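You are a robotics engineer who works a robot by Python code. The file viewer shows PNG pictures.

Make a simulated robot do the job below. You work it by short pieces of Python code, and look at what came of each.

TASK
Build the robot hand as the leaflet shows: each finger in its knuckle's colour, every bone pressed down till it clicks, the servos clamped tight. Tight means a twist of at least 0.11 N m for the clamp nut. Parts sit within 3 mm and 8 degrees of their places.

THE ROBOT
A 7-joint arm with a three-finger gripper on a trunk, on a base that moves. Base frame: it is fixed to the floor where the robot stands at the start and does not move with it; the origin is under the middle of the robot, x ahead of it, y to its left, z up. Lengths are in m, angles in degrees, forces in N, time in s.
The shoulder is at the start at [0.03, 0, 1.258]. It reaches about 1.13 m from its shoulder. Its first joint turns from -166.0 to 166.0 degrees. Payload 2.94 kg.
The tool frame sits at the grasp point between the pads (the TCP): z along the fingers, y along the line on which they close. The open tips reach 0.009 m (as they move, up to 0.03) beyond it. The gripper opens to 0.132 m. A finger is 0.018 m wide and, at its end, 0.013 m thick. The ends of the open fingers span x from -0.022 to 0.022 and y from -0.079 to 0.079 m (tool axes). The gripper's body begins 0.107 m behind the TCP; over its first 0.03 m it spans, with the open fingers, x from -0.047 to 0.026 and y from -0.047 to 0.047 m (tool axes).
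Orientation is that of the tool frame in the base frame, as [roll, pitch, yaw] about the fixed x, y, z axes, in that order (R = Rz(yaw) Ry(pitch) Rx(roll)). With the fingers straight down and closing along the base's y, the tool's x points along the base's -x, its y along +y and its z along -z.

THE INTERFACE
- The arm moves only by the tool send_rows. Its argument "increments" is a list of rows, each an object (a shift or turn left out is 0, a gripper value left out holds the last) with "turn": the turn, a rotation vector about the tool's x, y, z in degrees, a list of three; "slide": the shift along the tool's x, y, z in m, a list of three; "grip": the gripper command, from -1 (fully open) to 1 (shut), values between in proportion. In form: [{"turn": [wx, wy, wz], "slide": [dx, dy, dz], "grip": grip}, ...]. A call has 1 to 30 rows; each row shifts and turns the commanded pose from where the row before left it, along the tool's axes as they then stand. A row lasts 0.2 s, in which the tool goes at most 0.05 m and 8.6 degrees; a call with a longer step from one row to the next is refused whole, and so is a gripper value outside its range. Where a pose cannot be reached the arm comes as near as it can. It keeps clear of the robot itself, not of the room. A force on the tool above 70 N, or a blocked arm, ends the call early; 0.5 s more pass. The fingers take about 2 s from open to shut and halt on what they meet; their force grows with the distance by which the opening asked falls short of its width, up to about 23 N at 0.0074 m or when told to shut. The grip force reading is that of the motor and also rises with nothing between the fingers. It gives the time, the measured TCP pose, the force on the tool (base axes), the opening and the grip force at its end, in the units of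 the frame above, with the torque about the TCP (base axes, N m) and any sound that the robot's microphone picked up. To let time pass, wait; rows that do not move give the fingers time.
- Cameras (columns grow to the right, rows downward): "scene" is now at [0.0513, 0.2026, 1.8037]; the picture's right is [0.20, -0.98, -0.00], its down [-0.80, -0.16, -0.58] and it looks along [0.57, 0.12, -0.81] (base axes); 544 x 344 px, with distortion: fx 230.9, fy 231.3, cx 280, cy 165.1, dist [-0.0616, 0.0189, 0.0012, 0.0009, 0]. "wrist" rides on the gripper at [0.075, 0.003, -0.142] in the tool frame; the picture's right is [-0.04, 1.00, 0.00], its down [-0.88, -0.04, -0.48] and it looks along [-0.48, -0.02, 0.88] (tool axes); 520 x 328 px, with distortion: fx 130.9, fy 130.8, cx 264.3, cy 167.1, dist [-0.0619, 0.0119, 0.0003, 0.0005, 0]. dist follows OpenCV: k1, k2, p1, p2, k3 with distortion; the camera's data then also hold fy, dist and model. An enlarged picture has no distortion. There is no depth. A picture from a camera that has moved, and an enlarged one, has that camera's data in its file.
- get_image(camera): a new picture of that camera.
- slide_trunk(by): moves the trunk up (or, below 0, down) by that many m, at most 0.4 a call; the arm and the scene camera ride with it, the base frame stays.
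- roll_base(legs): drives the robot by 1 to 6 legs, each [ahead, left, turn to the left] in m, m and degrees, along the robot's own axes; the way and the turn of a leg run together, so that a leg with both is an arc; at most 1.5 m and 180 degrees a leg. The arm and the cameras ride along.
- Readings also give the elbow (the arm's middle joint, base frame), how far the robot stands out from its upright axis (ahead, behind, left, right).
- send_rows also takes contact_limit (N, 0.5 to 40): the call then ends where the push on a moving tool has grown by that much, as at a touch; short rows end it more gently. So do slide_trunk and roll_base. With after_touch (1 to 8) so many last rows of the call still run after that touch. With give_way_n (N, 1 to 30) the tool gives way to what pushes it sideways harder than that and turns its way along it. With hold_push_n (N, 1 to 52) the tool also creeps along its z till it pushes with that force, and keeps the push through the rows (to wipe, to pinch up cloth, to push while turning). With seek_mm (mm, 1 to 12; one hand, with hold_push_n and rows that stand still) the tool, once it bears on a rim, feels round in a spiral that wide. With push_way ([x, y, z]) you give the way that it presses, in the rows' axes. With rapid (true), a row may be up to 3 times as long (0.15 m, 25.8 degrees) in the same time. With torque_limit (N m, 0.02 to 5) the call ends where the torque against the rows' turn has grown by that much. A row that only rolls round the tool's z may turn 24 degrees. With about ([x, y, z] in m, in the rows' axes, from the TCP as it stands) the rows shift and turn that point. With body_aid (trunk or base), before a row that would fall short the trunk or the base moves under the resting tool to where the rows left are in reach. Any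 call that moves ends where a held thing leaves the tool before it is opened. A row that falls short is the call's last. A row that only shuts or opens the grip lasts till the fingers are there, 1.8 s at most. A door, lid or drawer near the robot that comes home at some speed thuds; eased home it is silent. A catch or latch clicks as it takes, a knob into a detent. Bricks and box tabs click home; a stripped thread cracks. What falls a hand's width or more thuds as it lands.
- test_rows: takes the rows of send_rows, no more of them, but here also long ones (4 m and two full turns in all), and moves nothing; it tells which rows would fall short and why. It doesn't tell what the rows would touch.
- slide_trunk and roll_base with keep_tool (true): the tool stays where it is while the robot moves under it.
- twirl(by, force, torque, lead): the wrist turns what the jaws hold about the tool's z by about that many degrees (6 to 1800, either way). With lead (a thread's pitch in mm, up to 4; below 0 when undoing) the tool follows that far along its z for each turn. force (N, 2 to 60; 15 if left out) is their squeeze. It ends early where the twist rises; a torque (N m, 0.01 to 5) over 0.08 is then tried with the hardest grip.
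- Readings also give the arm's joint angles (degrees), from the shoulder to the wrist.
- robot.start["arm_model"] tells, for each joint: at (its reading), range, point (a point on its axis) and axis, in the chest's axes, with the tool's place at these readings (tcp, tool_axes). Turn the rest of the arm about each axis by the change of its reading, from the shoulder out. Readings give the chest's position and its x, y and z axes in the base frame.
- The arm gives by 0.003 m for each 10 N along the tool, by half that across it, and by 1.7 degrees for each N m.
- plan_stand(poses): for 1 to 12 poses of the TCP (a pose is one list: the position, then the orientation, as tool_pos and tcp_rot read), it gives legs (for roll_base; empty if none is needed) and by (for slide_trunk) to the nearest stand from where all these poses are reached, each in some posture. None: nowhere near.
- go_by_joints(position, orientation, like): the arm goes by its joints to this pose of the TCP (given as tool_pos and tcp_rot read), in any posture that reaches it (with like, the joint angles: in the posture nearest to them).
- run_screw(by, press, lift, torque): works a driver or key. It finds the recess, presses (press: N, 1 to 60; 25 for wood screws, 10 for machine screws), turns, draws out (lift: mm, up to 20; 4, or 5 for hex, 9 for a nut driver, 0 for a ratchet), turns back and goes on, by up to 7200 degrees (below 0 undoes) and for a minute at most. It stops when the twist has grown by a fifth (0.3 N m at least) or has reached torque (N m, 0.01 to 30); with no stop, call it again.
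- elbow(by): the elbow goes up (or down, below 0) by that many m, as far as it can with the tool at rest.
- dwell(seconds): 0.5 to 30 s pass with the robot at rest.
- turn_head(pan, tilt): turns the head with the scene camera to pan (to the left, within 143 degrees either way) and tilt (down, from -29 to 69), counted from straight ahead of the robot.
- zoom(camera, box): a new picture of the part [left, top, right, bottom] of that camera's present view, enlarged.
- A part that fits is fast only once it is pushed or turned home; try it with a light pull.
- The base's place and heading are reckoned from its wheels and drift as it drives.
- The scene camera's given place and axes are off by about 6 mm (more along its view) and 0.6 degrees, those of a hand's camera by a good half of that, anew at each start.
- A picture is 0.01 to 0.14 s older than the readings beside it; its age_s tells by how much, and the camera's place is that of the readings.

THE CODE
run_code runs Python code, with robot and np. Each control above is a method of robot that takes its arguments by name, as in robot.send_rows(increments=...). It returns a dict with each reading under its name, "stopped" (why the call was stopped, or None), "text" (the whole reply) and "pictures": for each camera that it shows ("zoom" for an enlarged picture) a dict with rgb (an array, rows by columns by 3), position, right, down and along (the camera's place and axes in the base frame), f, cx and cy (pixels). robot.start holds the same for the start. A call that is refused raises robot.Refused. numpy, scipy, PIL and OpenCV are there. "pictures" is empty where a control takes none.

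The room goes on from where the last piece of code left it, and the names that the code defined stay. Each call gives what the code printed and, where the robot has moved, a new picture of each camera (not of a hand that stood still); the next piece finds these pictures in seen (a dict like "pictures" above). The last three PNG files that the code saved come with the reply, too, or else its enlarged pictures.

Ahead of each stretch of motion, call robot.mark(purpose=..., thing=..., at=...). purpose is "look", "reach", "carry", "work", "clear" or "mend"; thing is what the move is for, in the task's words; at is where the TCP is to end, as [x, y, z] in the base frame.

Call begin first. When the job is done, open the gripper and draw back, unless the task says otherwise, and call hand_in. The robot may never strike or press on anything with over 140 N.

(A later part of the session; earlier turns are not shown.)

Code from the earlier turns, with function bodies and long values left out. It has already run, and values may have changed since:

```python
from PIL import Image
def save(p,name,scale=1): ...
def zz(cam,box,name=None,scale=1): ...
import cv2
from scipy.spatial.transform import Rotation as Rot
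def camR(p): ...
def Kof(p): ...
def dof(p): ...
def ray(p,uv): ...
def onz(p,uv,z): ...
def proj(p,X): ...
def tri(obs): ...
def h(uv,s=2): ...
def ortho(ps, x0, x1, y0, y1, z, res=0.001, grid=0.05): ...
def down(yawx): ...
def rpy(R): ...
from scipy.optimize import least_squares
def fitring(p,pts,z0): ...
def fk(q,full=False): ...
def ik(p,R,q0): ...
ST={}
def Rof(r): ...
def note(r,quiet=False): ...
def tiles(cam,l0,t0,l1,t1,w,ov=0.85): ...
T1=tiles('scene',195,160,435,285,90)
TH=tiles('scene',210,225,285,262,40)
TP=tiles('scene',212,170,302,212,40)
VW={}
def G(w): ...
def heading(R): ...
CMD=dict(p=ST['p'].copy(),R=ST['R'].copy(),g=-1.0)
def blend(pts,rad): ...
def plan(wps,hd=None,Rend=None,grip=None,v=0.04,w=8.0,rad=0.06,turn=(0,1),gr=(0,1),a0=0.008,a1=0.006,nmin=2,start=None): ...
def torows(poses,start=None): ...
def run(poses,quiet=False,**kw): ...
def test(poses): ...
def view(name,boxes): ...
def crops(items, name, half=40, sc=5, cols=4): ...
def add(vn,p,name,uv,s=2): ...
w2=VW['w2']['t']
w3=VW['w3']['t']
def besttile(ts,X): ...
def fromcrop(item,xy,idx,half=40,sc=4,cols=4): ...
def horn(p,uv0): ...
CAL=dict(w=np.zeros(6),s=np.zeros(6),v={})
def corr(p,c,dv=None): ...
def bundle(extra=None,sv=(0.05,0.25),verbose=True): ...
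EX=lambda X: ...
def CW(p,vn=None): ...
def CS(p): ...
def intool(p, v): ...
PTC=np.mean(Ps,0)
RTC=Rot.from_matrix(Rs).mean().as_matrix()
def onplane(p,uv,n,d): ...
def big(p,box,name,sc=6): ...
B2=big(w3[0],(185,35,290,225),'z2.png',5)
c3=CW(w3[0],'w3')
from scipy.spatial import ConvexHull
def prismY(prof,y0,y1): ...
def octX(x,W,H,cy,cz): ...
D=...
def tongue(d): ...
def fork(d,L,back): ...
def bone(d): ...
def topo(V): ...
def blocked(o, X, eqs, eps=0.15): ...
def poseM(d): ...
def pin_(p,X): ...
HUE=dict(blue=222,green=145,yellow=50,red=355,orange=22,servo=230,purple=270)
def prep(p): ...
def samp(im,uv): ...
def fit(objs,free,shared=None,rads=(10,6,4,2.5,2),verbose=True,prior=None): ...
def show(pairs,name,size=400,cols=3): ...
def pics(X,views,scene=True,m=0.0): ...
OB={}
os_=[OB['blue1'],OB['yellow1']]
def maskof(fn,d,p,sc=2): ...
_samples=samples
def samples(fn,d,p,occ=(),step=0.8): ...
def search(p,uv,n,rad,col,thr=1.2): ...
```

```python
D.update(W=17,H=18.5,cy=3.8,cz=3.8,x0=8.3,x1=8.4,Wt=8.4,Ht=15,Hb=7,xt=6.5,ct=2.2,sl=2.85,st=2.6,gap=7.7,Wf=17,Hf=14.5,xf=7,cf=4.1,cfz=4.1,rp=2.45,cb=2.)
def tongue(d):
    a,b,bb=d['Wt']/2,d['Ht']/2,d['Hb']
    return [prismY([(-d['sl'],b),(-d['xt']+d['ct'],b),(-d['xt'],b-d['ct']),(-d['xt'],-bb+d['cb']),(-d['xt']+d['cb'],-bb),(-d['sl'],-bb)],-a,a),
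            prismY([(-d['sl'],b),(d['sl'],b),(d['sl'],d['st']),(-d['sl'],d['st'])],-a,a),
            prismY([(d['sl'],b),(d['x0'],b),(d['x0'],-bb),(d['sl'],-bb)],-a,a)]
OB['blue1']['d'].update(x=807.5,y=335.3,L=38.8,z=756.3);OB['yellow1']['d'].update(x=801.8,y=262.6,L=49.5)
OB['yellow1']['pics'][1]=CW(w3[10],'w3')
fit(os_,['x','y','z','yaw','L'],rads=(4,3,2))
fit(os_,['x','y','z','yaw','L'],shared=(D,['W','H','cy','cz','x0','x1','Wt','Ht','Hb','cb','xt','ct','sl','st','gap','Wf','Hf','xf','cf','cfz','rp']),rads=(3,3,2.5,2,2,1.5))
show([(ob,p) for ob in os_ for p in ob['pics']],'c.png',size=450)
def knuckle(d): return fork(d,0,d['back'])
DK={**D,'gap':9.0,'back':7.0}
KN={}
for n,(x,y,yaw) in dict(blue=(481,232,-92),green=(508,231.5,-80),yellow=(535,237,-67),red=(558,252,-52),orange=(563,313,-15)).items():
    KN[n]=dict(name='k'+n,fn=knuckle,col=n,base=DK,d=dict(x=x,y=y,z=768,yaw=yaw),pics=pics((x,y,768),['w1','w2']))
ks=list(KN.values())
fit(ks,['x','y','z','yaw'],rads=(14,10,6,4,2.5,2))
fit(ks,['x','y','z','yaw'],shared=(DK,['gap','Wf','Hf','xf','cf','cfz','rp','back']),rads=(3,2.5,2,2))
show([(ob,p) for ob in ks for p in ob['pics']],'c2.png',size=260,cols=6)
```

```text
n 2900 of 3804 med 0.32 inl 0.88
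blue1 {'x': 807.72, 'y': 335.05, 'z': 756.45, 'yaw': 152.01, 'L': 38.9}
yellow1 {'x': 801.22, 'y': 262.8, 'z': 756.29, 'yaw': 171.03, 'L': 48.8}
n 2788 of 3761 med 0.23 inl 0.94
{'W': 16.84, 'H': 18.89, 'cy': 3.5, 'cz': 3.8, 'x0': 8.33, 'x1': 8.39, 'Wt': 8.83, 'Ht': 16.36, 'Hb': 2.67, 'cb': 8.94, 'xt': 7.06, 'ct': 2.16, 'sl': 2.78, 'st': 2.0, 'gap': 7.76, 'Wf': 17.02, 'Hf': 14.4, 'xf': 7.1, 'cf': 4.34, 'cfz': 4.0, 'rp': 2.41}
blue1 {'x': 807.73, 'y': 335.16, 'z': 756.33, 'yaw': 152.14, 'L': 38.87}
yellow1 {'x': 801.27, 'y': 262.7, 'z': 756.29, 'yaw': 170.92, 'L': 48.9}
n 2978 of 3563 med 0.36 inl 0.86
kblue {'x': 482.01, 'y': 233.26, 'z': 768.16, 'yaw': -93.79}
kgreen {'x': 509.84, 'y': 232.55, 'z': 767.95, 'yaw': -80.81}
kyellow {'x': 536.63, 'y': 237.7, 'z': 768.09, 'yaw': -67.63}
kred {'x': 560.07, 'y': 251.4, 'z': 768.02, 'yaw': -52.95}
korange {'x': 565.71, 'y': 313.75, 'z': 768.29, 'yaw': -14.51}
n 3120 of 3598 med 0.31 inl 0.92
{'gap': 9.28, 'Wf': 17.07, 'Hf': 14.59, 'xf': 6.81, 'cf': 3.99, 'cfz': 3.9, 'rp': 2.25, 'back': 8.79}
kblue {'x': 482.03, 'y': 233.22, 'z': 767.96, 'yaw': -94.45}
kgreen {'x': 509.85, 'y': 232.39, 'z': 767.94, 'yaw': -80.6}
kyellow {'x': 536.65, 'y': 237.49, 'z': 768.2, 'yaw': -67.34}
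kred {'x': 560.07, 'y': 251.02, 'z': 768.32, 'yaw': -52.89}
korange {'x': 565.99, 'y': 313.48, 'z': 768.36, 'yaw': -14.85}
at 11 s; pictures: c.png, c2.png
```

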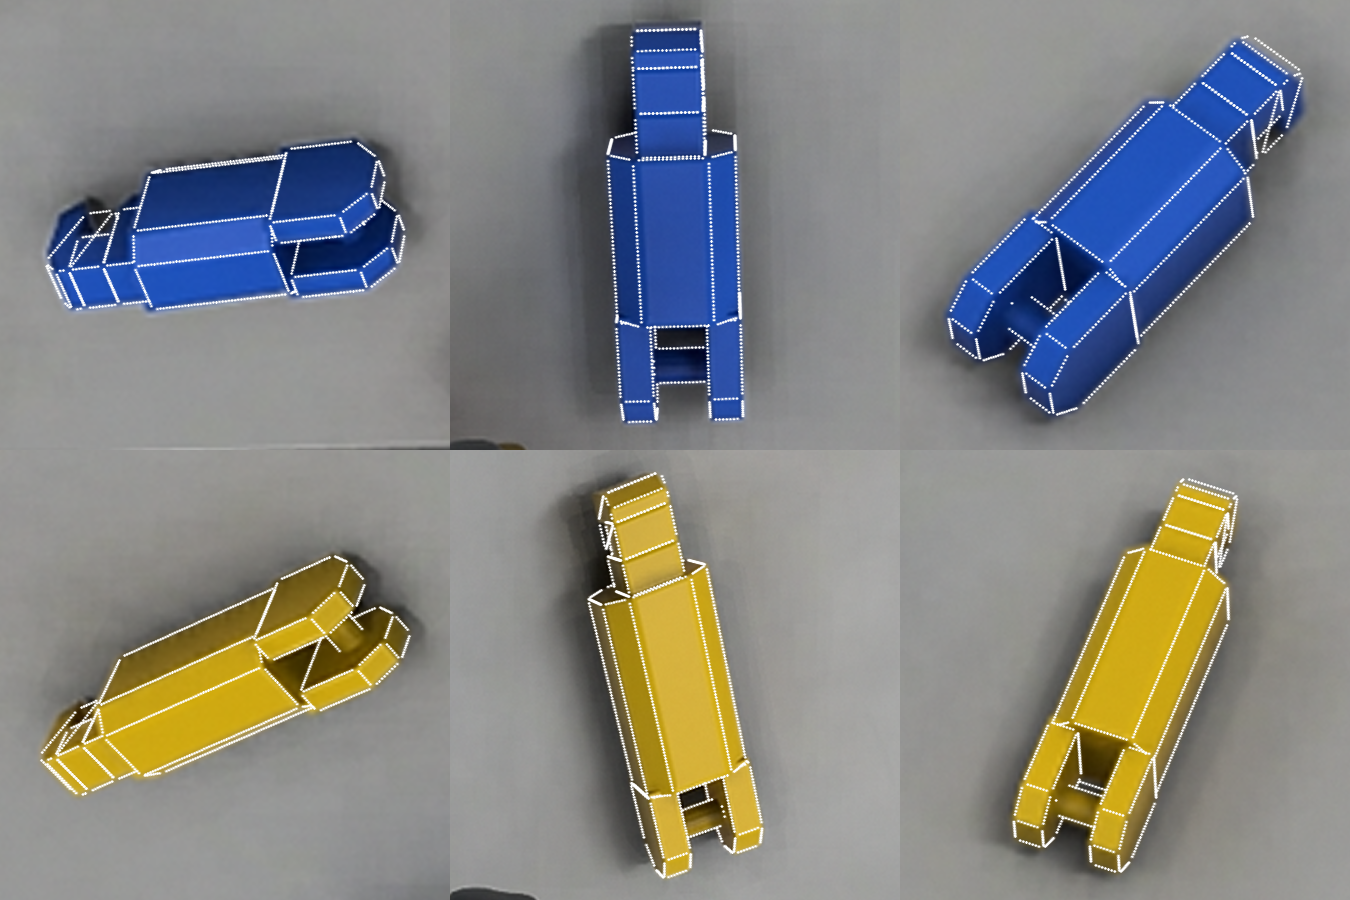

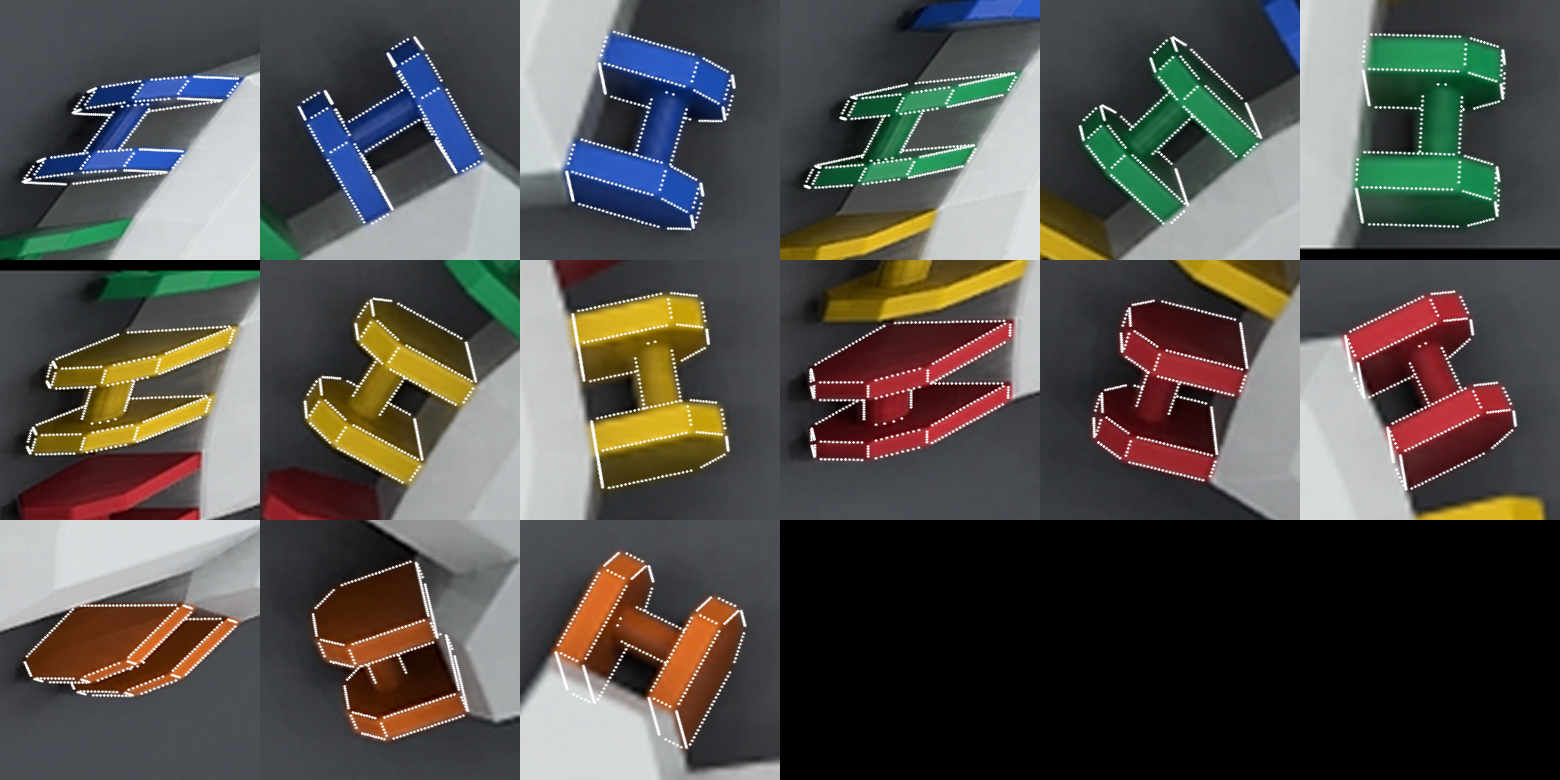

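```python
D.update(Hb=6.,cb=2.)
for k in DK:
    if k in('Hb','cb'):DK[k]=D[k]
def campose(p=None):
    p=p or robot.get_image(camera='wrist')['pictures']['wrist']
    R=camR(p)@RTC.T;return np.array(p['position'])-R@PTC,R
def sync():
    p,R=campose();CMD.update(p=p,R=R);return p,R
def report():
    p,R=campose();print('cam-derived',(p*1000).round(1),'hd',round(heading(R),2),'tilt',np.degrees(R[:2,2]).round(2),'| err',((p-CMD['p'])*1000).round(2),Rot.from_matrix(R@CMD['R'].T).as_rotvec(degrees=True).round(2))
report()
def graspof(ob,c,dz=-5,tip=29.5):
    d=ob['d'];a=np.radians(d['yaw']);return np.array([d['x']+c*np.cos(a),d['y']+c*np.sin(a),d['z']+dz+tip])*0.001,(d['yaw']+180)%360
pg,hg=graspof(OB['blue1'],30);print(pg,hg)
sync()
ps=plan([pg+[0,0,0.04],pg],hd=hg,grip=G(0.03),turn=(0,0.6),gr=(0,0.5),a1=0.004)
robot.mark(purpose='reach',thing='blue base bone',at=list(pg))
r=run(ps);report()
v=view('w4',[[222,118,308,172],[300,30,386,84],[190,20,276,74],[370,40,456,94],[150,105,236,159]])
save(v['t'][0],'z1.png',2)
```

```text
cam-derived [778.2 342.7 866.5] hd 332.99 tilt [-0.27 -0.37] | err [-2.76  0.7   1.54] [-0.37  0.27 -0.01]
[0.7812 0.3492 0.7808] 332.1418598521643
clock: 13.2 | tool_pos: [0.7823, 0.3501, 0.7794] | tcp_rot: [-179.6, 0.2, -27.4] | contact_force: [0.5, 0.5, 0.1] | torque: [-0.02, 0.01, -0.02] | finger_gap: 0.0306 | grasp_force: 0.1 | joint angles: [-36.3, 59.0, 26.8, 54.9, 0.4, 38.6, -116.4] | joints allow a turn about the tool's z of: [280.0, -50.0] | chest position: [0.1798, -0.0724, 1.2565]
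err mm [ 1.1  0.9 -1.4] deg [ 0.45 -0.01  0.46]
cam-derived [782.4 348.6 780.4] hd 332.37 tilt [0.03 0.34] | err [ 1.19 -0.56 -0.39] [ 0.34 -0.03  0.23]
cam in tool [ 0.0748  0.0041 -0.1424] [0.0744 0.0611 0.2762]
at 13 s; pictures: scene, wrist, z1.png
```

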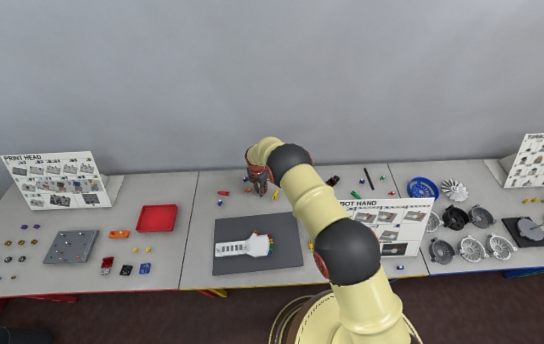

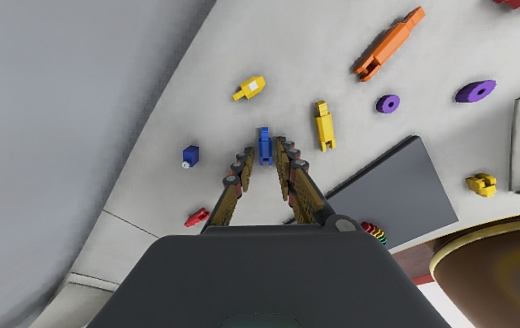

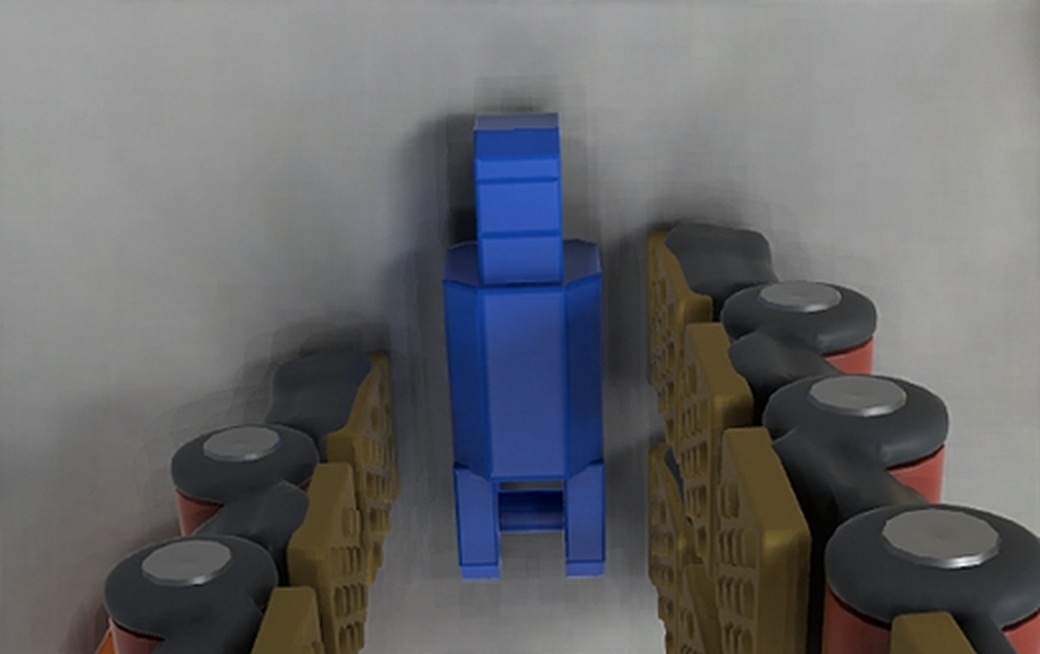

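```python
def boxeq(R,t,lo,hi):
    eq=[]
    for k in range(3):
        n=R[:,k];eq.append(np.r_[n,-(n@t+hi[k])]);eq.append(np.r_[-n,(n@t+lo[k])])
    return np.array(eq)
def fingers(p,R,gap,m=0.5):
    g=gap*500-m;t=p*1000;out=[]
    for x0,x1,s in((-9,9,-1),(4,22,1),(-22,-4,1)):
        for z0,z1,th in((10,30,13.5),(-110,10,21)):
            ys=sorted([s*g,s*(g+th+m)]);out.append(boxeq(R,t,(x0-m,ys[0],z0),(x1+m,ys[1],z1)))
    out.append(boxeq(R,t,(-47,-47,-140),(27,47,-106)))
    return out
def wpic(box):
    p=zz('wrist',box);q=CW(p);tp,tR=campose(p);q['occ']=fingers(tp,tR,ST['r']['finger_gap']);q['tp'],q['tR']=tp,tR;return prep(q)
def cl(ob,pics_,**kw):
    o=dict(ob);o['d']=dict(ob['d']);o['pics']=pics_;o.pop('full',None);o['d'].update(kw);return o
def rel(ob,q):
    R,t=poseM(ob['full']);tl=(t-q['tp']*1000)@q['tR'];Rl=q['tR'].T@R;return tl,Rl
q=wpic([222,118,308,172])
o=cl(OB['blue1'],[q]);fit([o],['x','y','yaw'],rads=(6,4,2.5,2));print(rel(o,q)[0])
o2=cl(o,[q]);fit([o2],['x','y','z','yaw'],rads=(3,2.5,2))
qy=wpic([282,95,368,155]);oy=cl(OB['yellow1'],[qy]);fit([oy],['x','y','yaw'],rads=(6,4,2.5,2));print(OB['yellow1']['d'])
robot.mark(purpose='reach',thing='blue base bone',at=list(pg))
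def grip(w,n=1):
    g=G(w) if w>0 else 1.0
    r=note(robot.send_rows(increments=[dict(grip=g)]+[dict()]*(n-1)));CMD['g']=g;return r
r=grip(0.0085)
q=wpic([222,118,308,172]);o=cl(o,[q]);fit([o],['x','y','yaw'],rads=(6,4,2.5,2));print(rel(o,q)[0]);report()
save(q,'z1.png',2);show([(o,q)],'c.png',size=700)
```

```text
n 456 of 515 med 0.24 inl 0.93
blue1 {'x': 807.79, 'y': 334.64, 'z': 756.33, 'yaw': 152.06, 'L': 38.87}
[29.0324  0.7479 24.0428]
n 458 of 514 med 0.22 inl 0.92
blue1 {'x': 807.93, 'y': 334.56, 'z': 756.92, 'yaw': 152.06, 'L': 38.87}
n 377 of 703 med 0.3 inl 0.95
yellow1 {'x': 801.19, 'y': 262.0, 'z': 756.29, 'yaw': 170.8, 'L': 48.9}
{'x': 801.2733974765938, 'y': 262.70011966734216, 'z': 756.2904892484572, 'yaw': 170.9195375939256, 'L': 48.895914081498454}
clock: 14.3 | tool_pos: [0.7812, 0.3498, 0.7806] | tcp_rot: [-179.8, 0.2, -27.5] | contact_force: [-0.3, -0.3, -0.1] | mean force: [-0.19, 0.01, 0.18] | torque: [-0.03, 0.02, 0.06] | finger_gap: 0.0176 | grasp_force: 18.5 | joint angles: [-36.3, 59.2, 26.6, 54.7, 0.4, 38.8, -116.4] | joints allow a turn about the tool's z of: [280.0, -50.0] | chest position: [0.1798, -0.0724, 1.2565]
n 477 of 546 med 0.23 inl 0.94
blue1 {'x': 807.75, 'y': 336.51, 'z': 756.33, 'yaw': 152.46, 'L': 38.87}
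[28.6769 -0.3521 23.6384]
cam-derived [782.2 349.4 780. ] hd 332.37 tilt [0.06 0.35] | err [ 0.96  0.18 -0.81] [ 0.35 -0.06  0.23]
at 14 s; pictures: scene, wrist, z1.png, c.png
```

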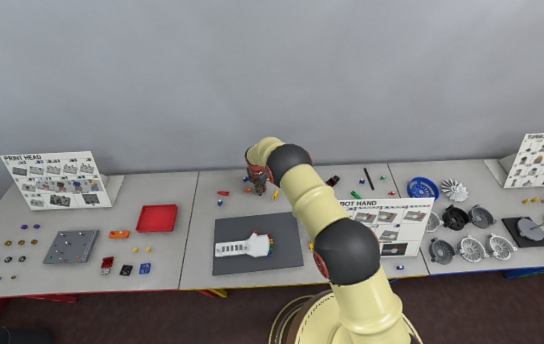

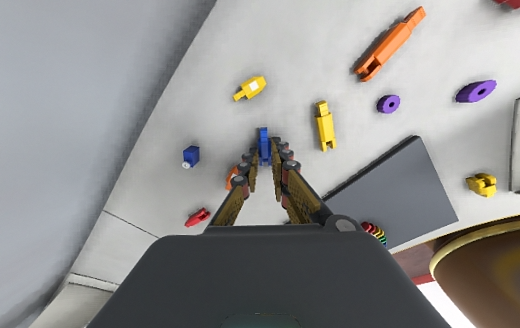

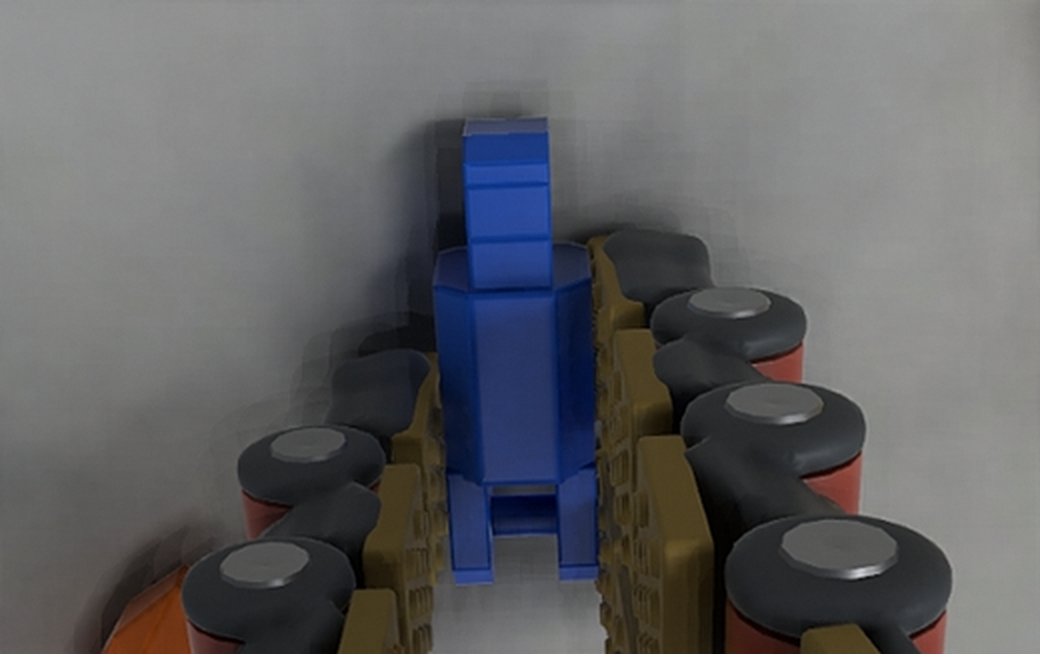

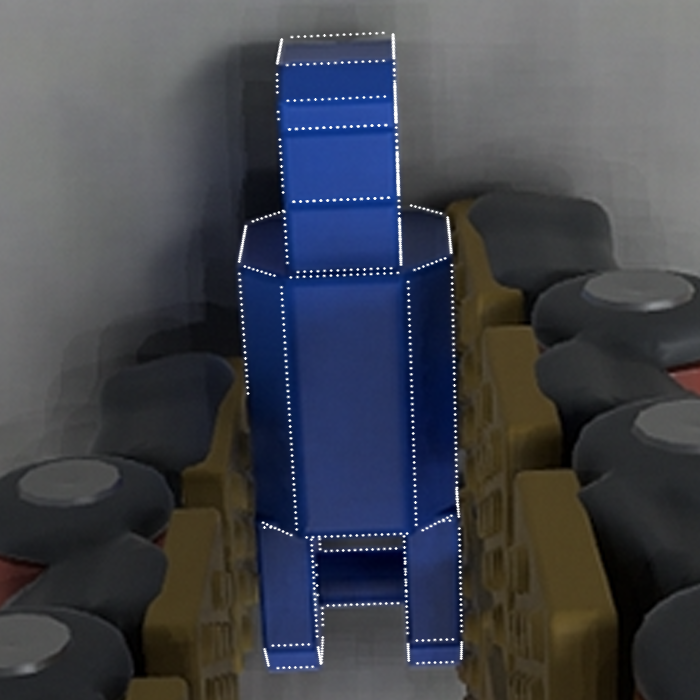

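```python
HELD={}
def sethold(o,q):
    tl,Rl=rel(o,q);HELD.update(ob=o,tl=tl,Rl=Rl)
    print('in tool',tl.round(2),'ypr',Rot.from_matrix(down(180).T@Rl).as_euler('ZYX',degrees=True).round(2))
sethold(o,q)
def toolfor(x,y,z,yaw,level=False):
    Rp=Rot.from_euler('z',yaw,degrees=True).as_matrix();R=Rp@HELD['Rl'].T
    if not level: R=down(heading(R))
    return (np.array([x,y,z])-R@HELD['tl'])*0.001,R
k=KN['blue']['d'];pt,Rt=toolfor(k['x'],k['y'],k['z']+18,k['yaw']);print(pt,heading(Rt))
p0,_=sync()
ps=plan([[p0[0],p0[1],0.86],[pt[0],pt[1],0.86],pt],Rend=Rt,turn=(0.07,0.93),rad=0.05,w=8.3)
test(ps)
robot.mark(purpose='carry',thing='blue base bone',at=list(pt))
r=run(ps);report()
q=wpic([222,112,308,166]);save(q,'z1.png',2)
```

```text
in tool [28.68 -0.35 23.64] ypr [0.09 0.11 0.33]
[0.4801 0.2046 0.8096] 85.46017933984304
38 rows; ['every row is in reach']
clock: 22.6 | tool_pos: [0.4782, 0.2057, 0.8108] | tcp_rot: [180.0, 0.1, 85.7] | contact_force: [1.2, -0.1, -0.5] | torque: [0.04, 0.0, -0.01] | finger_gap: 0.0176 | grasp_force: 18.2 | joint angles: [-45.8, 21.7, 52.3, 100.3, -1.1, 5.4, 141.2] | joints allow a turn about the tool's z of: [30.0, -360.0] | chest position: [0.1758, -0.0751, 1.2577]
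err mm [-1.9  1.1  1.2] deg [-0.1   0.01  0.24]
cam-derived [480.3 204.4 809.4] hd 85.66 tilt [ 0.15 -0.02] | err [ 0.16 -0.17 -0.24] [-0.02 -0.15  0.2 ]
at 23 s; pictures: scene, wrist, z1.png
```

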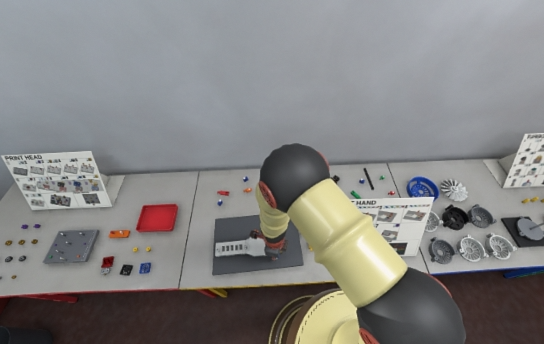

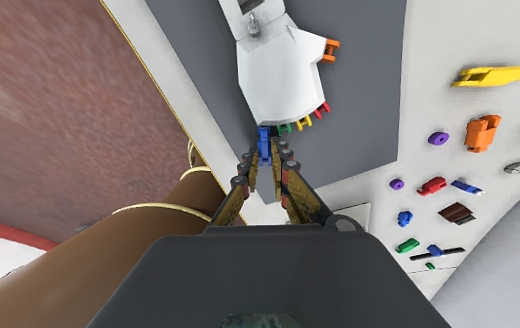

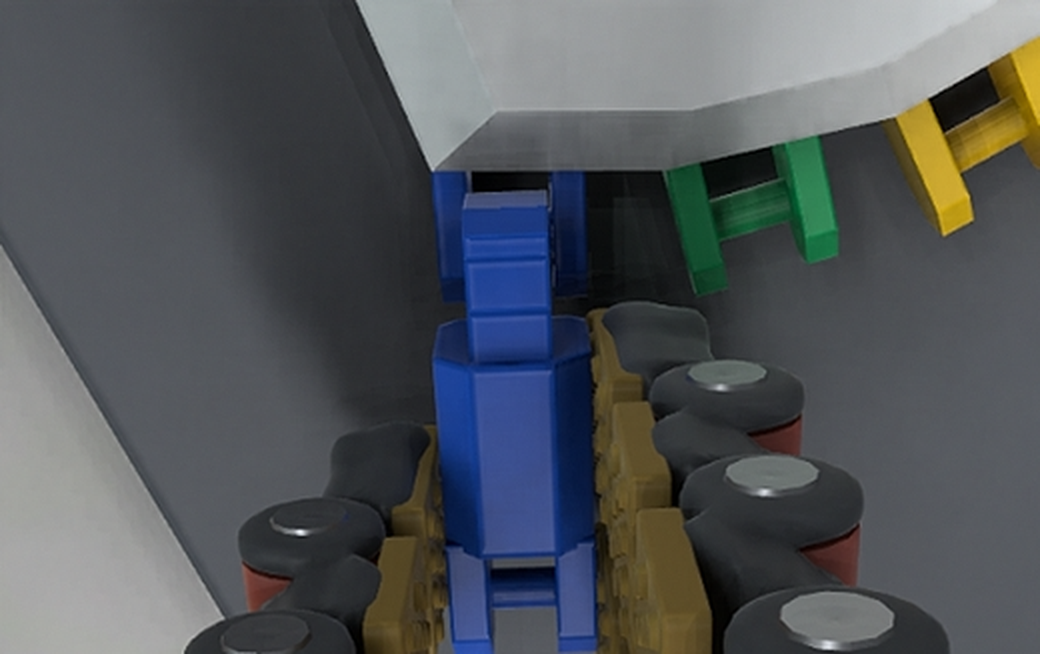

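```python
v=view('w5',[[222,112,308,166],[262,88,348,142],[280,25,366,79],[400,115,486,169],[370,160,456,214],[430,165,516,219],[210,0,296,54]])
def heldobj(q):
    R=q['tR']@HELD['Rl'];t=q['tp']*1000+q['tR']@HELD['tl'];ro,pi,ya=Rot.from_matrix(R).as_euler('xyz',degrees=True)
    return cl(HELD['ob'],[q],x=t[0],y=t[1],z=t[2],yaw=ya,pitch=pi,roll=ro)
def occof(ob,grow=0.3):
    d=ob.get('full',{**ob.get('base',D),**ob['d']});R,t=poseM(d);out=[]
    for V in ob['fn'](d):
        eq=np.unique(ConvexHull(V@R.T+t).equations.round(7),axis=0);eq[:,3]-=grow;out.append(eq)
    return out
oh=heldobj(q);fit([oh],['x','y','yaw'],rads=(4,2.5,2));print(rel(oh,q)[0],HELD['tl'])
oh2=cl(oh,[q]);fit([oh2],['x','y','z','yaw','pitch','roll'],rads=(3,2.5,2));print(rel(oh2,q)[0])
q2=wpic([262,88,348,142]);q3=wpic([280,25,366,79])
kk=[cl(KN['blue'],[q]),cl(KN['green'],[q,q2]),cl(KN['yellow'],[q2]),cl(KN['red'],[q2]),cl(KN['orange'],[q3])]
for k_ in kk:k_['occ']=occof(oh);k_['d']['z']=768.1
fit(kk,['x','y','yaw'],rads=(6,4,2.5,2))
for a_,b_ in zip(kk,ks):print(a_['name'],[round(a_['d'][n]-b_['d'][n],2) for n in('x','y','yaw')])
show([([oh,kk[0],kk[1]],q),(kk[1:4],q2),(kk[4],q3)],'c.png',size=600)
save(v['t'][1],'z1.png',2);save(v['t'][3],'z2.png',2)
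```

```text
cam in tool [ 0.0729  0.0046 -0.1399] [0.0057 0.0754 0.0936]
n 499 of 524 med 0.3 inl 0.88
blue1 {'x': 482.11, 'y': 232.99, 'z': np.float64(785.72), 'yaw': -94.33, 'L': 38.87, 'pitch': np.float64(0.1), 'roll': np.float64(0.49)}
[28.6253 -0.4055 23.6383] [28.6769 -0.3521 23.6384]
n 435 of 466 med 0.29 inl 0.84
blue1 {'x': 482.13, 'y': 233.36, 'z': 786.85, 'yaw': -94.35, 'L': 38.87, 'pitch': 0.61, 'roll': 0.28}
[28.9952 -0.4094 22.4993]
n 895 of 1479 med 0.29 inl 0.91
kblue {'x': 482.18, 'y': 231.78, 'z': 768.1, 'yaw': -94.84}
kgreen {'x': 510.34, 'y': 231.19, 'z': 768.1, 'yaw': -79.77}
kyellow {'x': 537.15, 'y': 236.24, 'z': 768.1, 'yaw': -66.92}
kred {'x': 560.73, 'y': 249.83, 'z': 768.1, 'yaw': -52.97}
korange {'x': 566.64, 'y': 312.48, 'z': 768.1, 'yaw': -14.87}
kblue [0.14, -1.44, -0.39]
kgreen [0.49, -1.21, 0.83]
kyellow [0.5, -1.25, 0.42]
kred [0.65, -1.2, -0.08]
korange [0.65, -1.0, -0.02]
at 23 s; pictures: c.png, z1.png, z2.png
```

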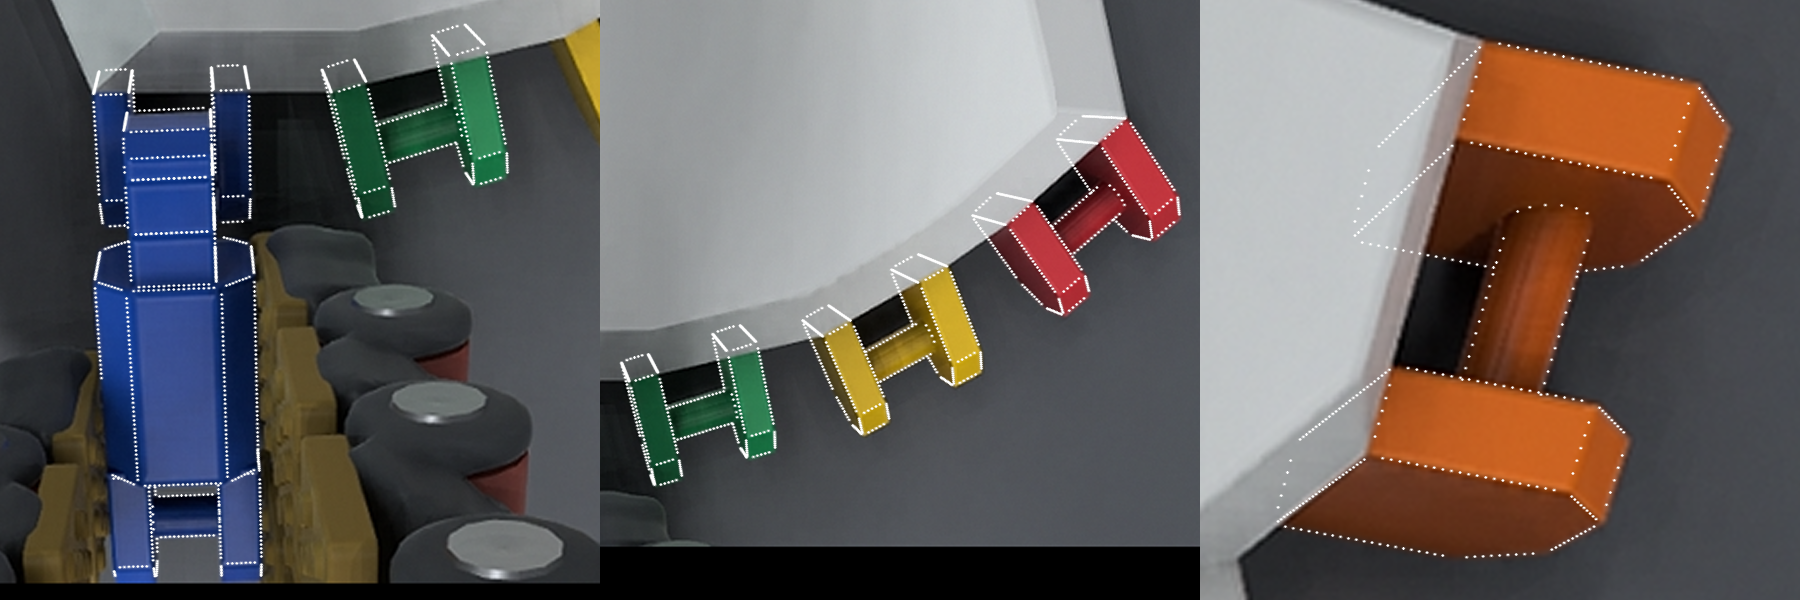

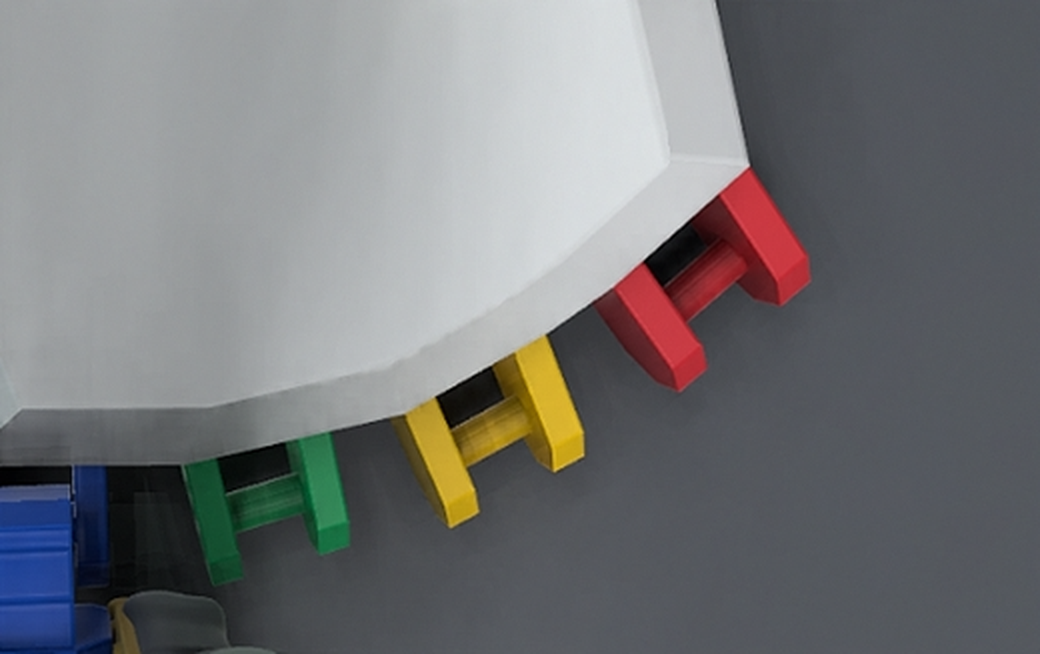

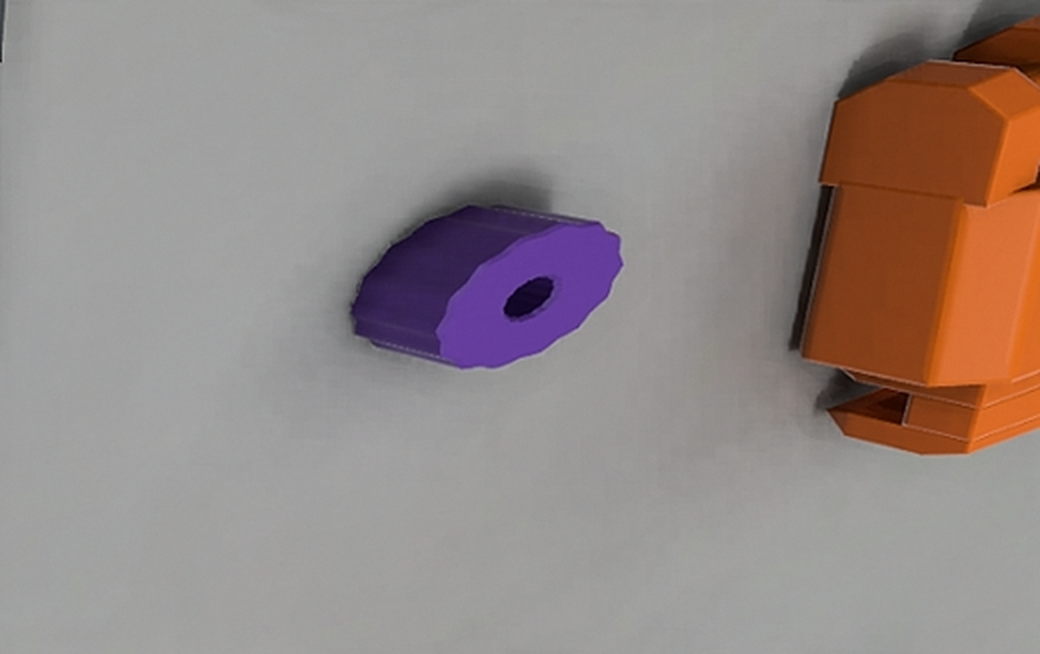

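```python
def blob(p,uv,kind,rad=45):
    im=cv2.GaussianBlur(p['rgb'].astype(np.float32),(0,0),0.6);yy,xx=np.mgrid[:im.shape[0],:im.shape[1]]
    near=np.hypot(xx-uv[0],yy-uv[1])<rad
    if kind=='hole':
        b=im[...,2];pur=(im[...,2]>im[...,1]*1.6)&(im[...,0]>im[...,1]*1.2)&near
        top=np.percentile(b[pur],85);m=(b<top*0.66)&near
    else:
        g=im[...,2] if kind=='nailY' else im.min(2);m=(g>np.percentile(g[near],99)*0.8)&near
    n,lab,st,ce=cv2.connectedComponentsWithStats(m.astype(np.uint8))
    k=min([k for k in range(1,n) if st[k,4]>25],key=lambda k:np.hypot(*(ce[k]-uv)))
    hull=cv2.convexHull(np.argwhere(lab==k)[:,::-1].astype(np.int32));M=cv2.moments(hull)
    return np.array([M['m10']/M['m00'],M['m01']/M['m00']])
w5=VW['w5']['t'];w4=VW['w4']['t']
add('w5',w5[0],'palmB',(434,170));add('w5',w5[0],'palmBt',(497,111));add('w5',w5[1],'palmR',(748,167));add('w5',w5[1],'palmRt',(668,159))
it=[]
for vn,ts,names in(('w5',w5,['nutA','nutB']),('w4',w4,['nutA','nutB','ynail','s2horn'])):
    for n in names:
        b=besttile([CW(p) for p in ts],CAL['X'][n])
        if not b:continue
        raw=[p for p in ts if p['cx']==b[1]['cx'] and p['cy']==b[1]['cy']][0]
        uv=blob(raw,b[2],'hole') if n[:3]=='nut' else b[2]
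        if n[:3]=='nut':add(vn,raw,n,uv,1)
        it.append((raw,uv,vn+n))
crops(it,'c.png',half=40,sc=4)
```

```text
at 23 s; pictures: c.png
```

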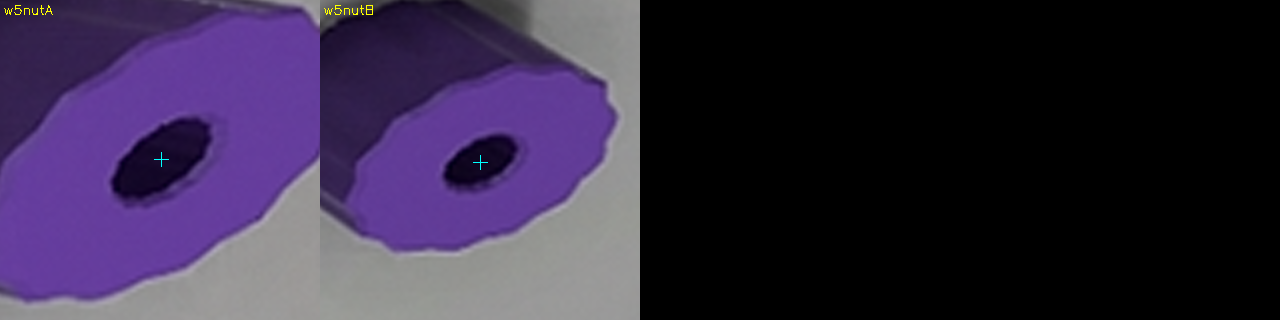

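```python
bundle(EX,sv=(0.06,0.4))
for n,k_ in KN.items():
    k_['pics']=pics((k_['d']['x'],k_['d']['y'],768),['w1','w2','w5'])
KN['blue']['pics']=[p for p in KN['blue']['pics'] if abs(p['position'][1]-0.275)>0.01]
fit(ks,['x','y','z','yaw'],rads=(5,3,2.5,2))
os_[0]['pics']=pics((790,344,756),['w2','w3']);os_[1]['pics']=pics((780,267,756),['w2','w3']);os_[1]['pics'][1]=CW(w3[10],'w3')
fit(os_,['x','y','z','yaw','L'],rads=(4,3,2))
```

```text
wrist [-0.4  -0.36 -0.05 -0.1   3.65 -1.31] sd [0.08 0.06 0.08 0.43 1.9  3.44]
scene [ 0.18 -0.14  0.69  3.22  5.63 12.51] sd [0.22 0.21 0.13 4.29 4.46 3.64]
S1 [ 0.   -0.   -0.    0.01 -0.01 -0.03]
w1 [-0.03 -0.01 -0.05  0.12 -0.1  -0.06]
w2 [0.01 0.   0.02 0.05 0.11 0.06]
w3 [-0.02  0.01 -0.02 -0.05 -0.2   0.11]
w5 [ 0.01  0.01  0.04 -0.12  0.19 -0.08]
fhorn [ 0.5283 -0.3152  0.7774]
lcorner [0.6921 0.0524 0.7506]
nutA [0.7656 0.1874 0.7588]
nutB [0.7294 0.0978 0.7588]
palmB [0.4743 0.2426 0.7754]
palmBt [0.4822 0.2491 0.7819]
palmR [0.5612 0.2631 0.7756]
palmRt [0.5506 0.2653 0.7819]
s2horn [0.829  0.4441 0.7774]
ynail [0.86   0.3194 0.7645]
rms 0.44514115849182545 []
n 3726 of 4633 med 0.3 inl 0.9
kblue {'x': 482.14, 'y': 232.77, 'z': 767.75, 'yaw': -94.32}
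kgreen {'x': 509.9, 'y': 232.09, 'z': 767.63, 'yaw': -80.07}
kyellow {'x': 536.72, 'y': 237.15, 'z': 767.99, 'yaw': -67.05}
kred {'x': 560.25, 'y': 250.83, 'z': 767.98, 'yaw': -52.88}
korange {'x': 566.06, 'y': 313.51, 'z': 767.99, 'yaw': -14.78}
n 2884 of 3816 med 0.21 inl 0.91
blue1 {'x': 808.46, 'y': 334.97, 'z': 756.12, 'yaw': 152.15, 'L': 38.89}
yellow1 {'x': 801.98, 'y': 262.43, 'z': 755.88, 'yaw': 170.93, 'L': 48.93}
at 23 s; pictures: none, as the robot has not moved
```

```python
for k_ in ks:k_['d']['z']=767.9
def measure(tgt,box=[222,112,308,166],others=(),free=('x','y','yaw'),tfree=('x','y','yaw'),pic=True,rads=(6,4,2.5,2)):
    q=wpic(box);oh=heldobj(q);fit([oh],list(free),rads=(4,2.5,2),verbose=False);sethold(oh,q)
    ts=[cl(t_,[q]) for t_ in [tgt]+list(others)]
    for t_ in ts:t_['occ']=occof(oh)+t_.get('occ',[])
    fit(ts,list(tfree),rads=rads,verbose=False)
    for a_,b_ in zip(ts,[tgt]+list(others)):print(' ',a_['name'],'seen - map',[round(a_['d'][n]-b_['d'][n],2) for n in('x','y','z','yaw')])
    if pic:show([([oh]+ts,q)],'c.png',size=800)
    return q,oh,ts
def seat(t_):
    d=t_['d'];a=np.radians(d['yaw']);L=d.get('L',0);return np.array([d['x']+L*np.cos(a),d['y']+L*np.sin(a),d['z']-L*np.sin(np.radians(d.get('pitch',0)))]),d['yaw']
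def offs(oh,S,yaw):
    a=np.radians(yaw);e=np.array([oh['d'][n] for n in'xyz'])-S
    print('held - seat: along %.2f lateral %.2f up %.2f yaw %.2f'%(e[0]*np.cos(a)+e[1]*np.sin(a),-e[0]*np.sin(a)+e[1]*np.cos(a),e[2],(oh['d']['yaw']-yaw+180)%360-180));return e
q,oh,ts=measure(KN['blue'],others=[KN['green']],pic=False);S,yw=seat(ts[0]);offs(oh,S,yw)
pt,Rt=toolfor(S[0],S[1],S[2]+14.5,-94.3);CMD.update(p=q['tp'],R=q['tR'])
ps=plan([pt],Rend=Rt,a0=0.002,a1=0.002)
robot.mark(purpose='carry',thing='blue base bone',at=list(pt))
r=run(ps);report()
q,oh,ts=measure(KN['blue'],others=[KN['green']]);S,yw=seat(ts[0]);offs(oh,S,yw)
```

```text
in tool [29.08 -0.87 23.64] ypr [0.07 0.11 0.33]
  kblue seen - map [-0.29, -0.13, 0.0, 0.09]
  kgreen seen - map [0.02, -0.09, 0.0, 0.29]
held - seat: along -0.83 lateral -0.23 up 17.82 yaw -0.04
clock: 23.4 | tool_pos: [0.4795, 0.2058, 0.8062] | tcp_rot: [179.9, 0.1, 85.1] | contact_force: [-0.2, 0.4, -0.2] | torque: [0.0, 0.01, 0.0] | finger_gap: 0.0176 | grasp_force: 18.2 | joint angles: [-45.7, 22.1, 52.4, 99.9, -1.3, 5.4, 141.7] | joints allow a turn about the tool's z of: [190.0, -360.0] | chest position: [0.1757, -0.0752, 1.2577]
err mm [-1.   2.2  0.2] deg [-0.11 -0.09 -0.53]
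cam-derived [481.  205.  807.5] hd 85.13 tilt [ 0.06 -0.18] | err [0.47 1.45 1.44] [-0.18 -0.06 -0.5 ]
in tool [29.51 -0.83 23.64] ypr [-0.04  0.11  0.33]
  kblue seen - map [-0.53, 0.46, 0.0, 0.04]
  kgreen seen - map [-0.08, 0.55, 0.0, -0.01]
held - seat: along -1.28 lateral 0.97 up 15.85 yaw -0.62
at 23 s; pictures: scene, wrist, c.png
```

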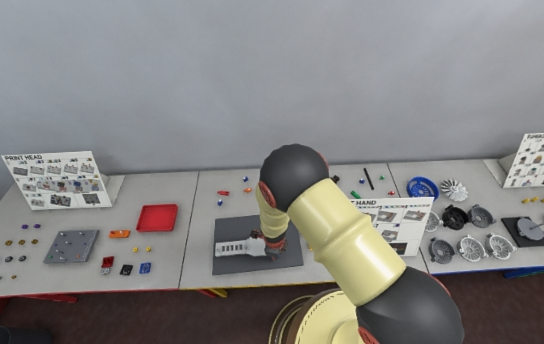

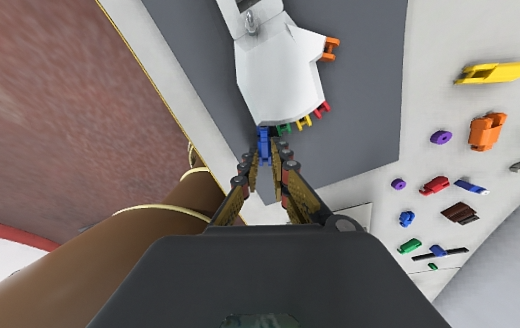

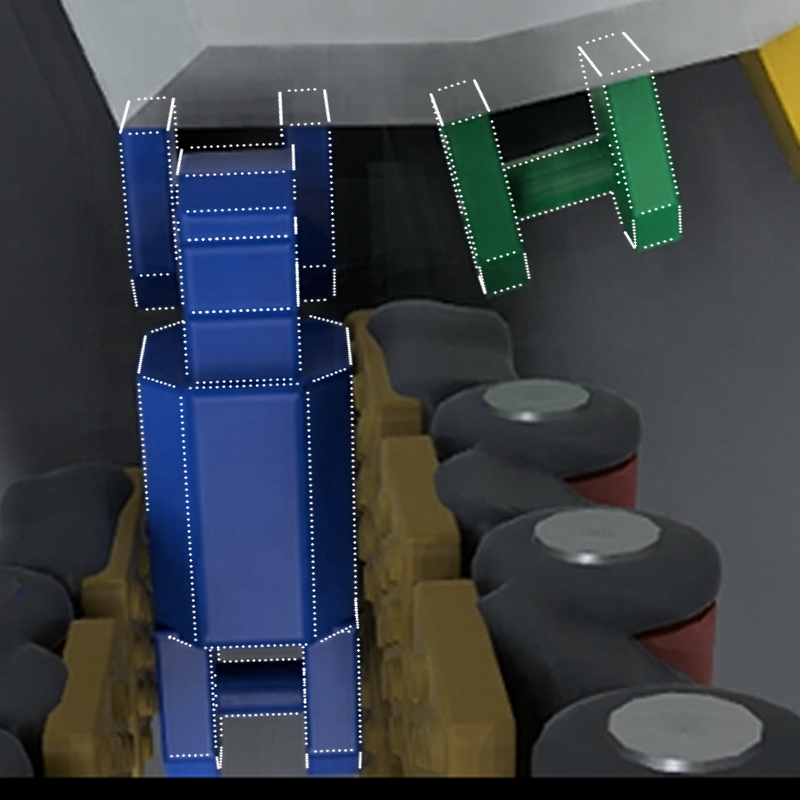

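```python
def profile(ob,q,z,xs,ys,axis=0):
    R,t=poseM(ob['full']);X,Y=np.meshgrid(xs,ys,indexing='ij');P=np.stack([X,Y,np.full_like(X,z)],-1).reshape(-1,3)@R.T+t
    im=samp(q['rgb'].astype(np.float32),pin_(q,P)).reshape(X.shape+(3,));return im
def seams(ob,q,verbose=False):
    d=ob['full'];xs=np.arange(-6,8,0.05);im=profile(ob,q,d['Ht']/2,xs,np.linspace(-2,2,21));g=im.mean(1).sum(1)
    from scipy.ndimage import gaussian_filter1d as gf
    r_=gf(g,14)-gf(g,2);out=[]
    for c in(-d['sl'],d['sl']):
        m=np.abs(xs-c)<1.1;out.append(xs[m][r_[m].argmax()])
    if verbose:print('seams',np.round(out,2))
    return np.mean(out),out[1]-out[0]
print(seams(oh,q,True))
im=profile(oh,q,D['Ht']/2,np.arange(-12,14,0.04),np.arange(-12,12,0.04))
im=np.clip(im*1.5,0,255).astype(np.uint8)
for xx in(-2.8,2.8):cv2.line(im,(0,int((xx+12)/0.04)),(150,int((xx+12)/0.04)),(255,255,0),1)
for yy in(-4.3,4.3):cv2.line(im,(int((yy+12)/0.04),0),(int((yy+12)/0.04),60),(255,255,0),1)
Image.fromarray(im).save('c.png')
for i in range(3):
    q_=wpic([222,112,308,166]);o_=heldobj(q_);fit([o_],['x','y','yaw'],rads=(4,2.5,2),verbose=False);print(rel(o_,q_)[0],seams(o_,q_))
```

```text
seams [-2.45  3.2 ]
(np.float64(0.37499999999997735), np.float64(5.64999999999998))
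[29.5073 -0.828  23.6357] (np.float64(0.37499999999997735), np.float64(5.64999999999998))
[29.5165 -0.8327 23.6357] (np.float64(0.39999999999997726), np.float64(5.59999999999998))
[29.5127 -0.8293 23.6357] (np.float64(0.37499999999997735), np.float64(5.64999999999998))
at 23 s; pictures: c.png
```

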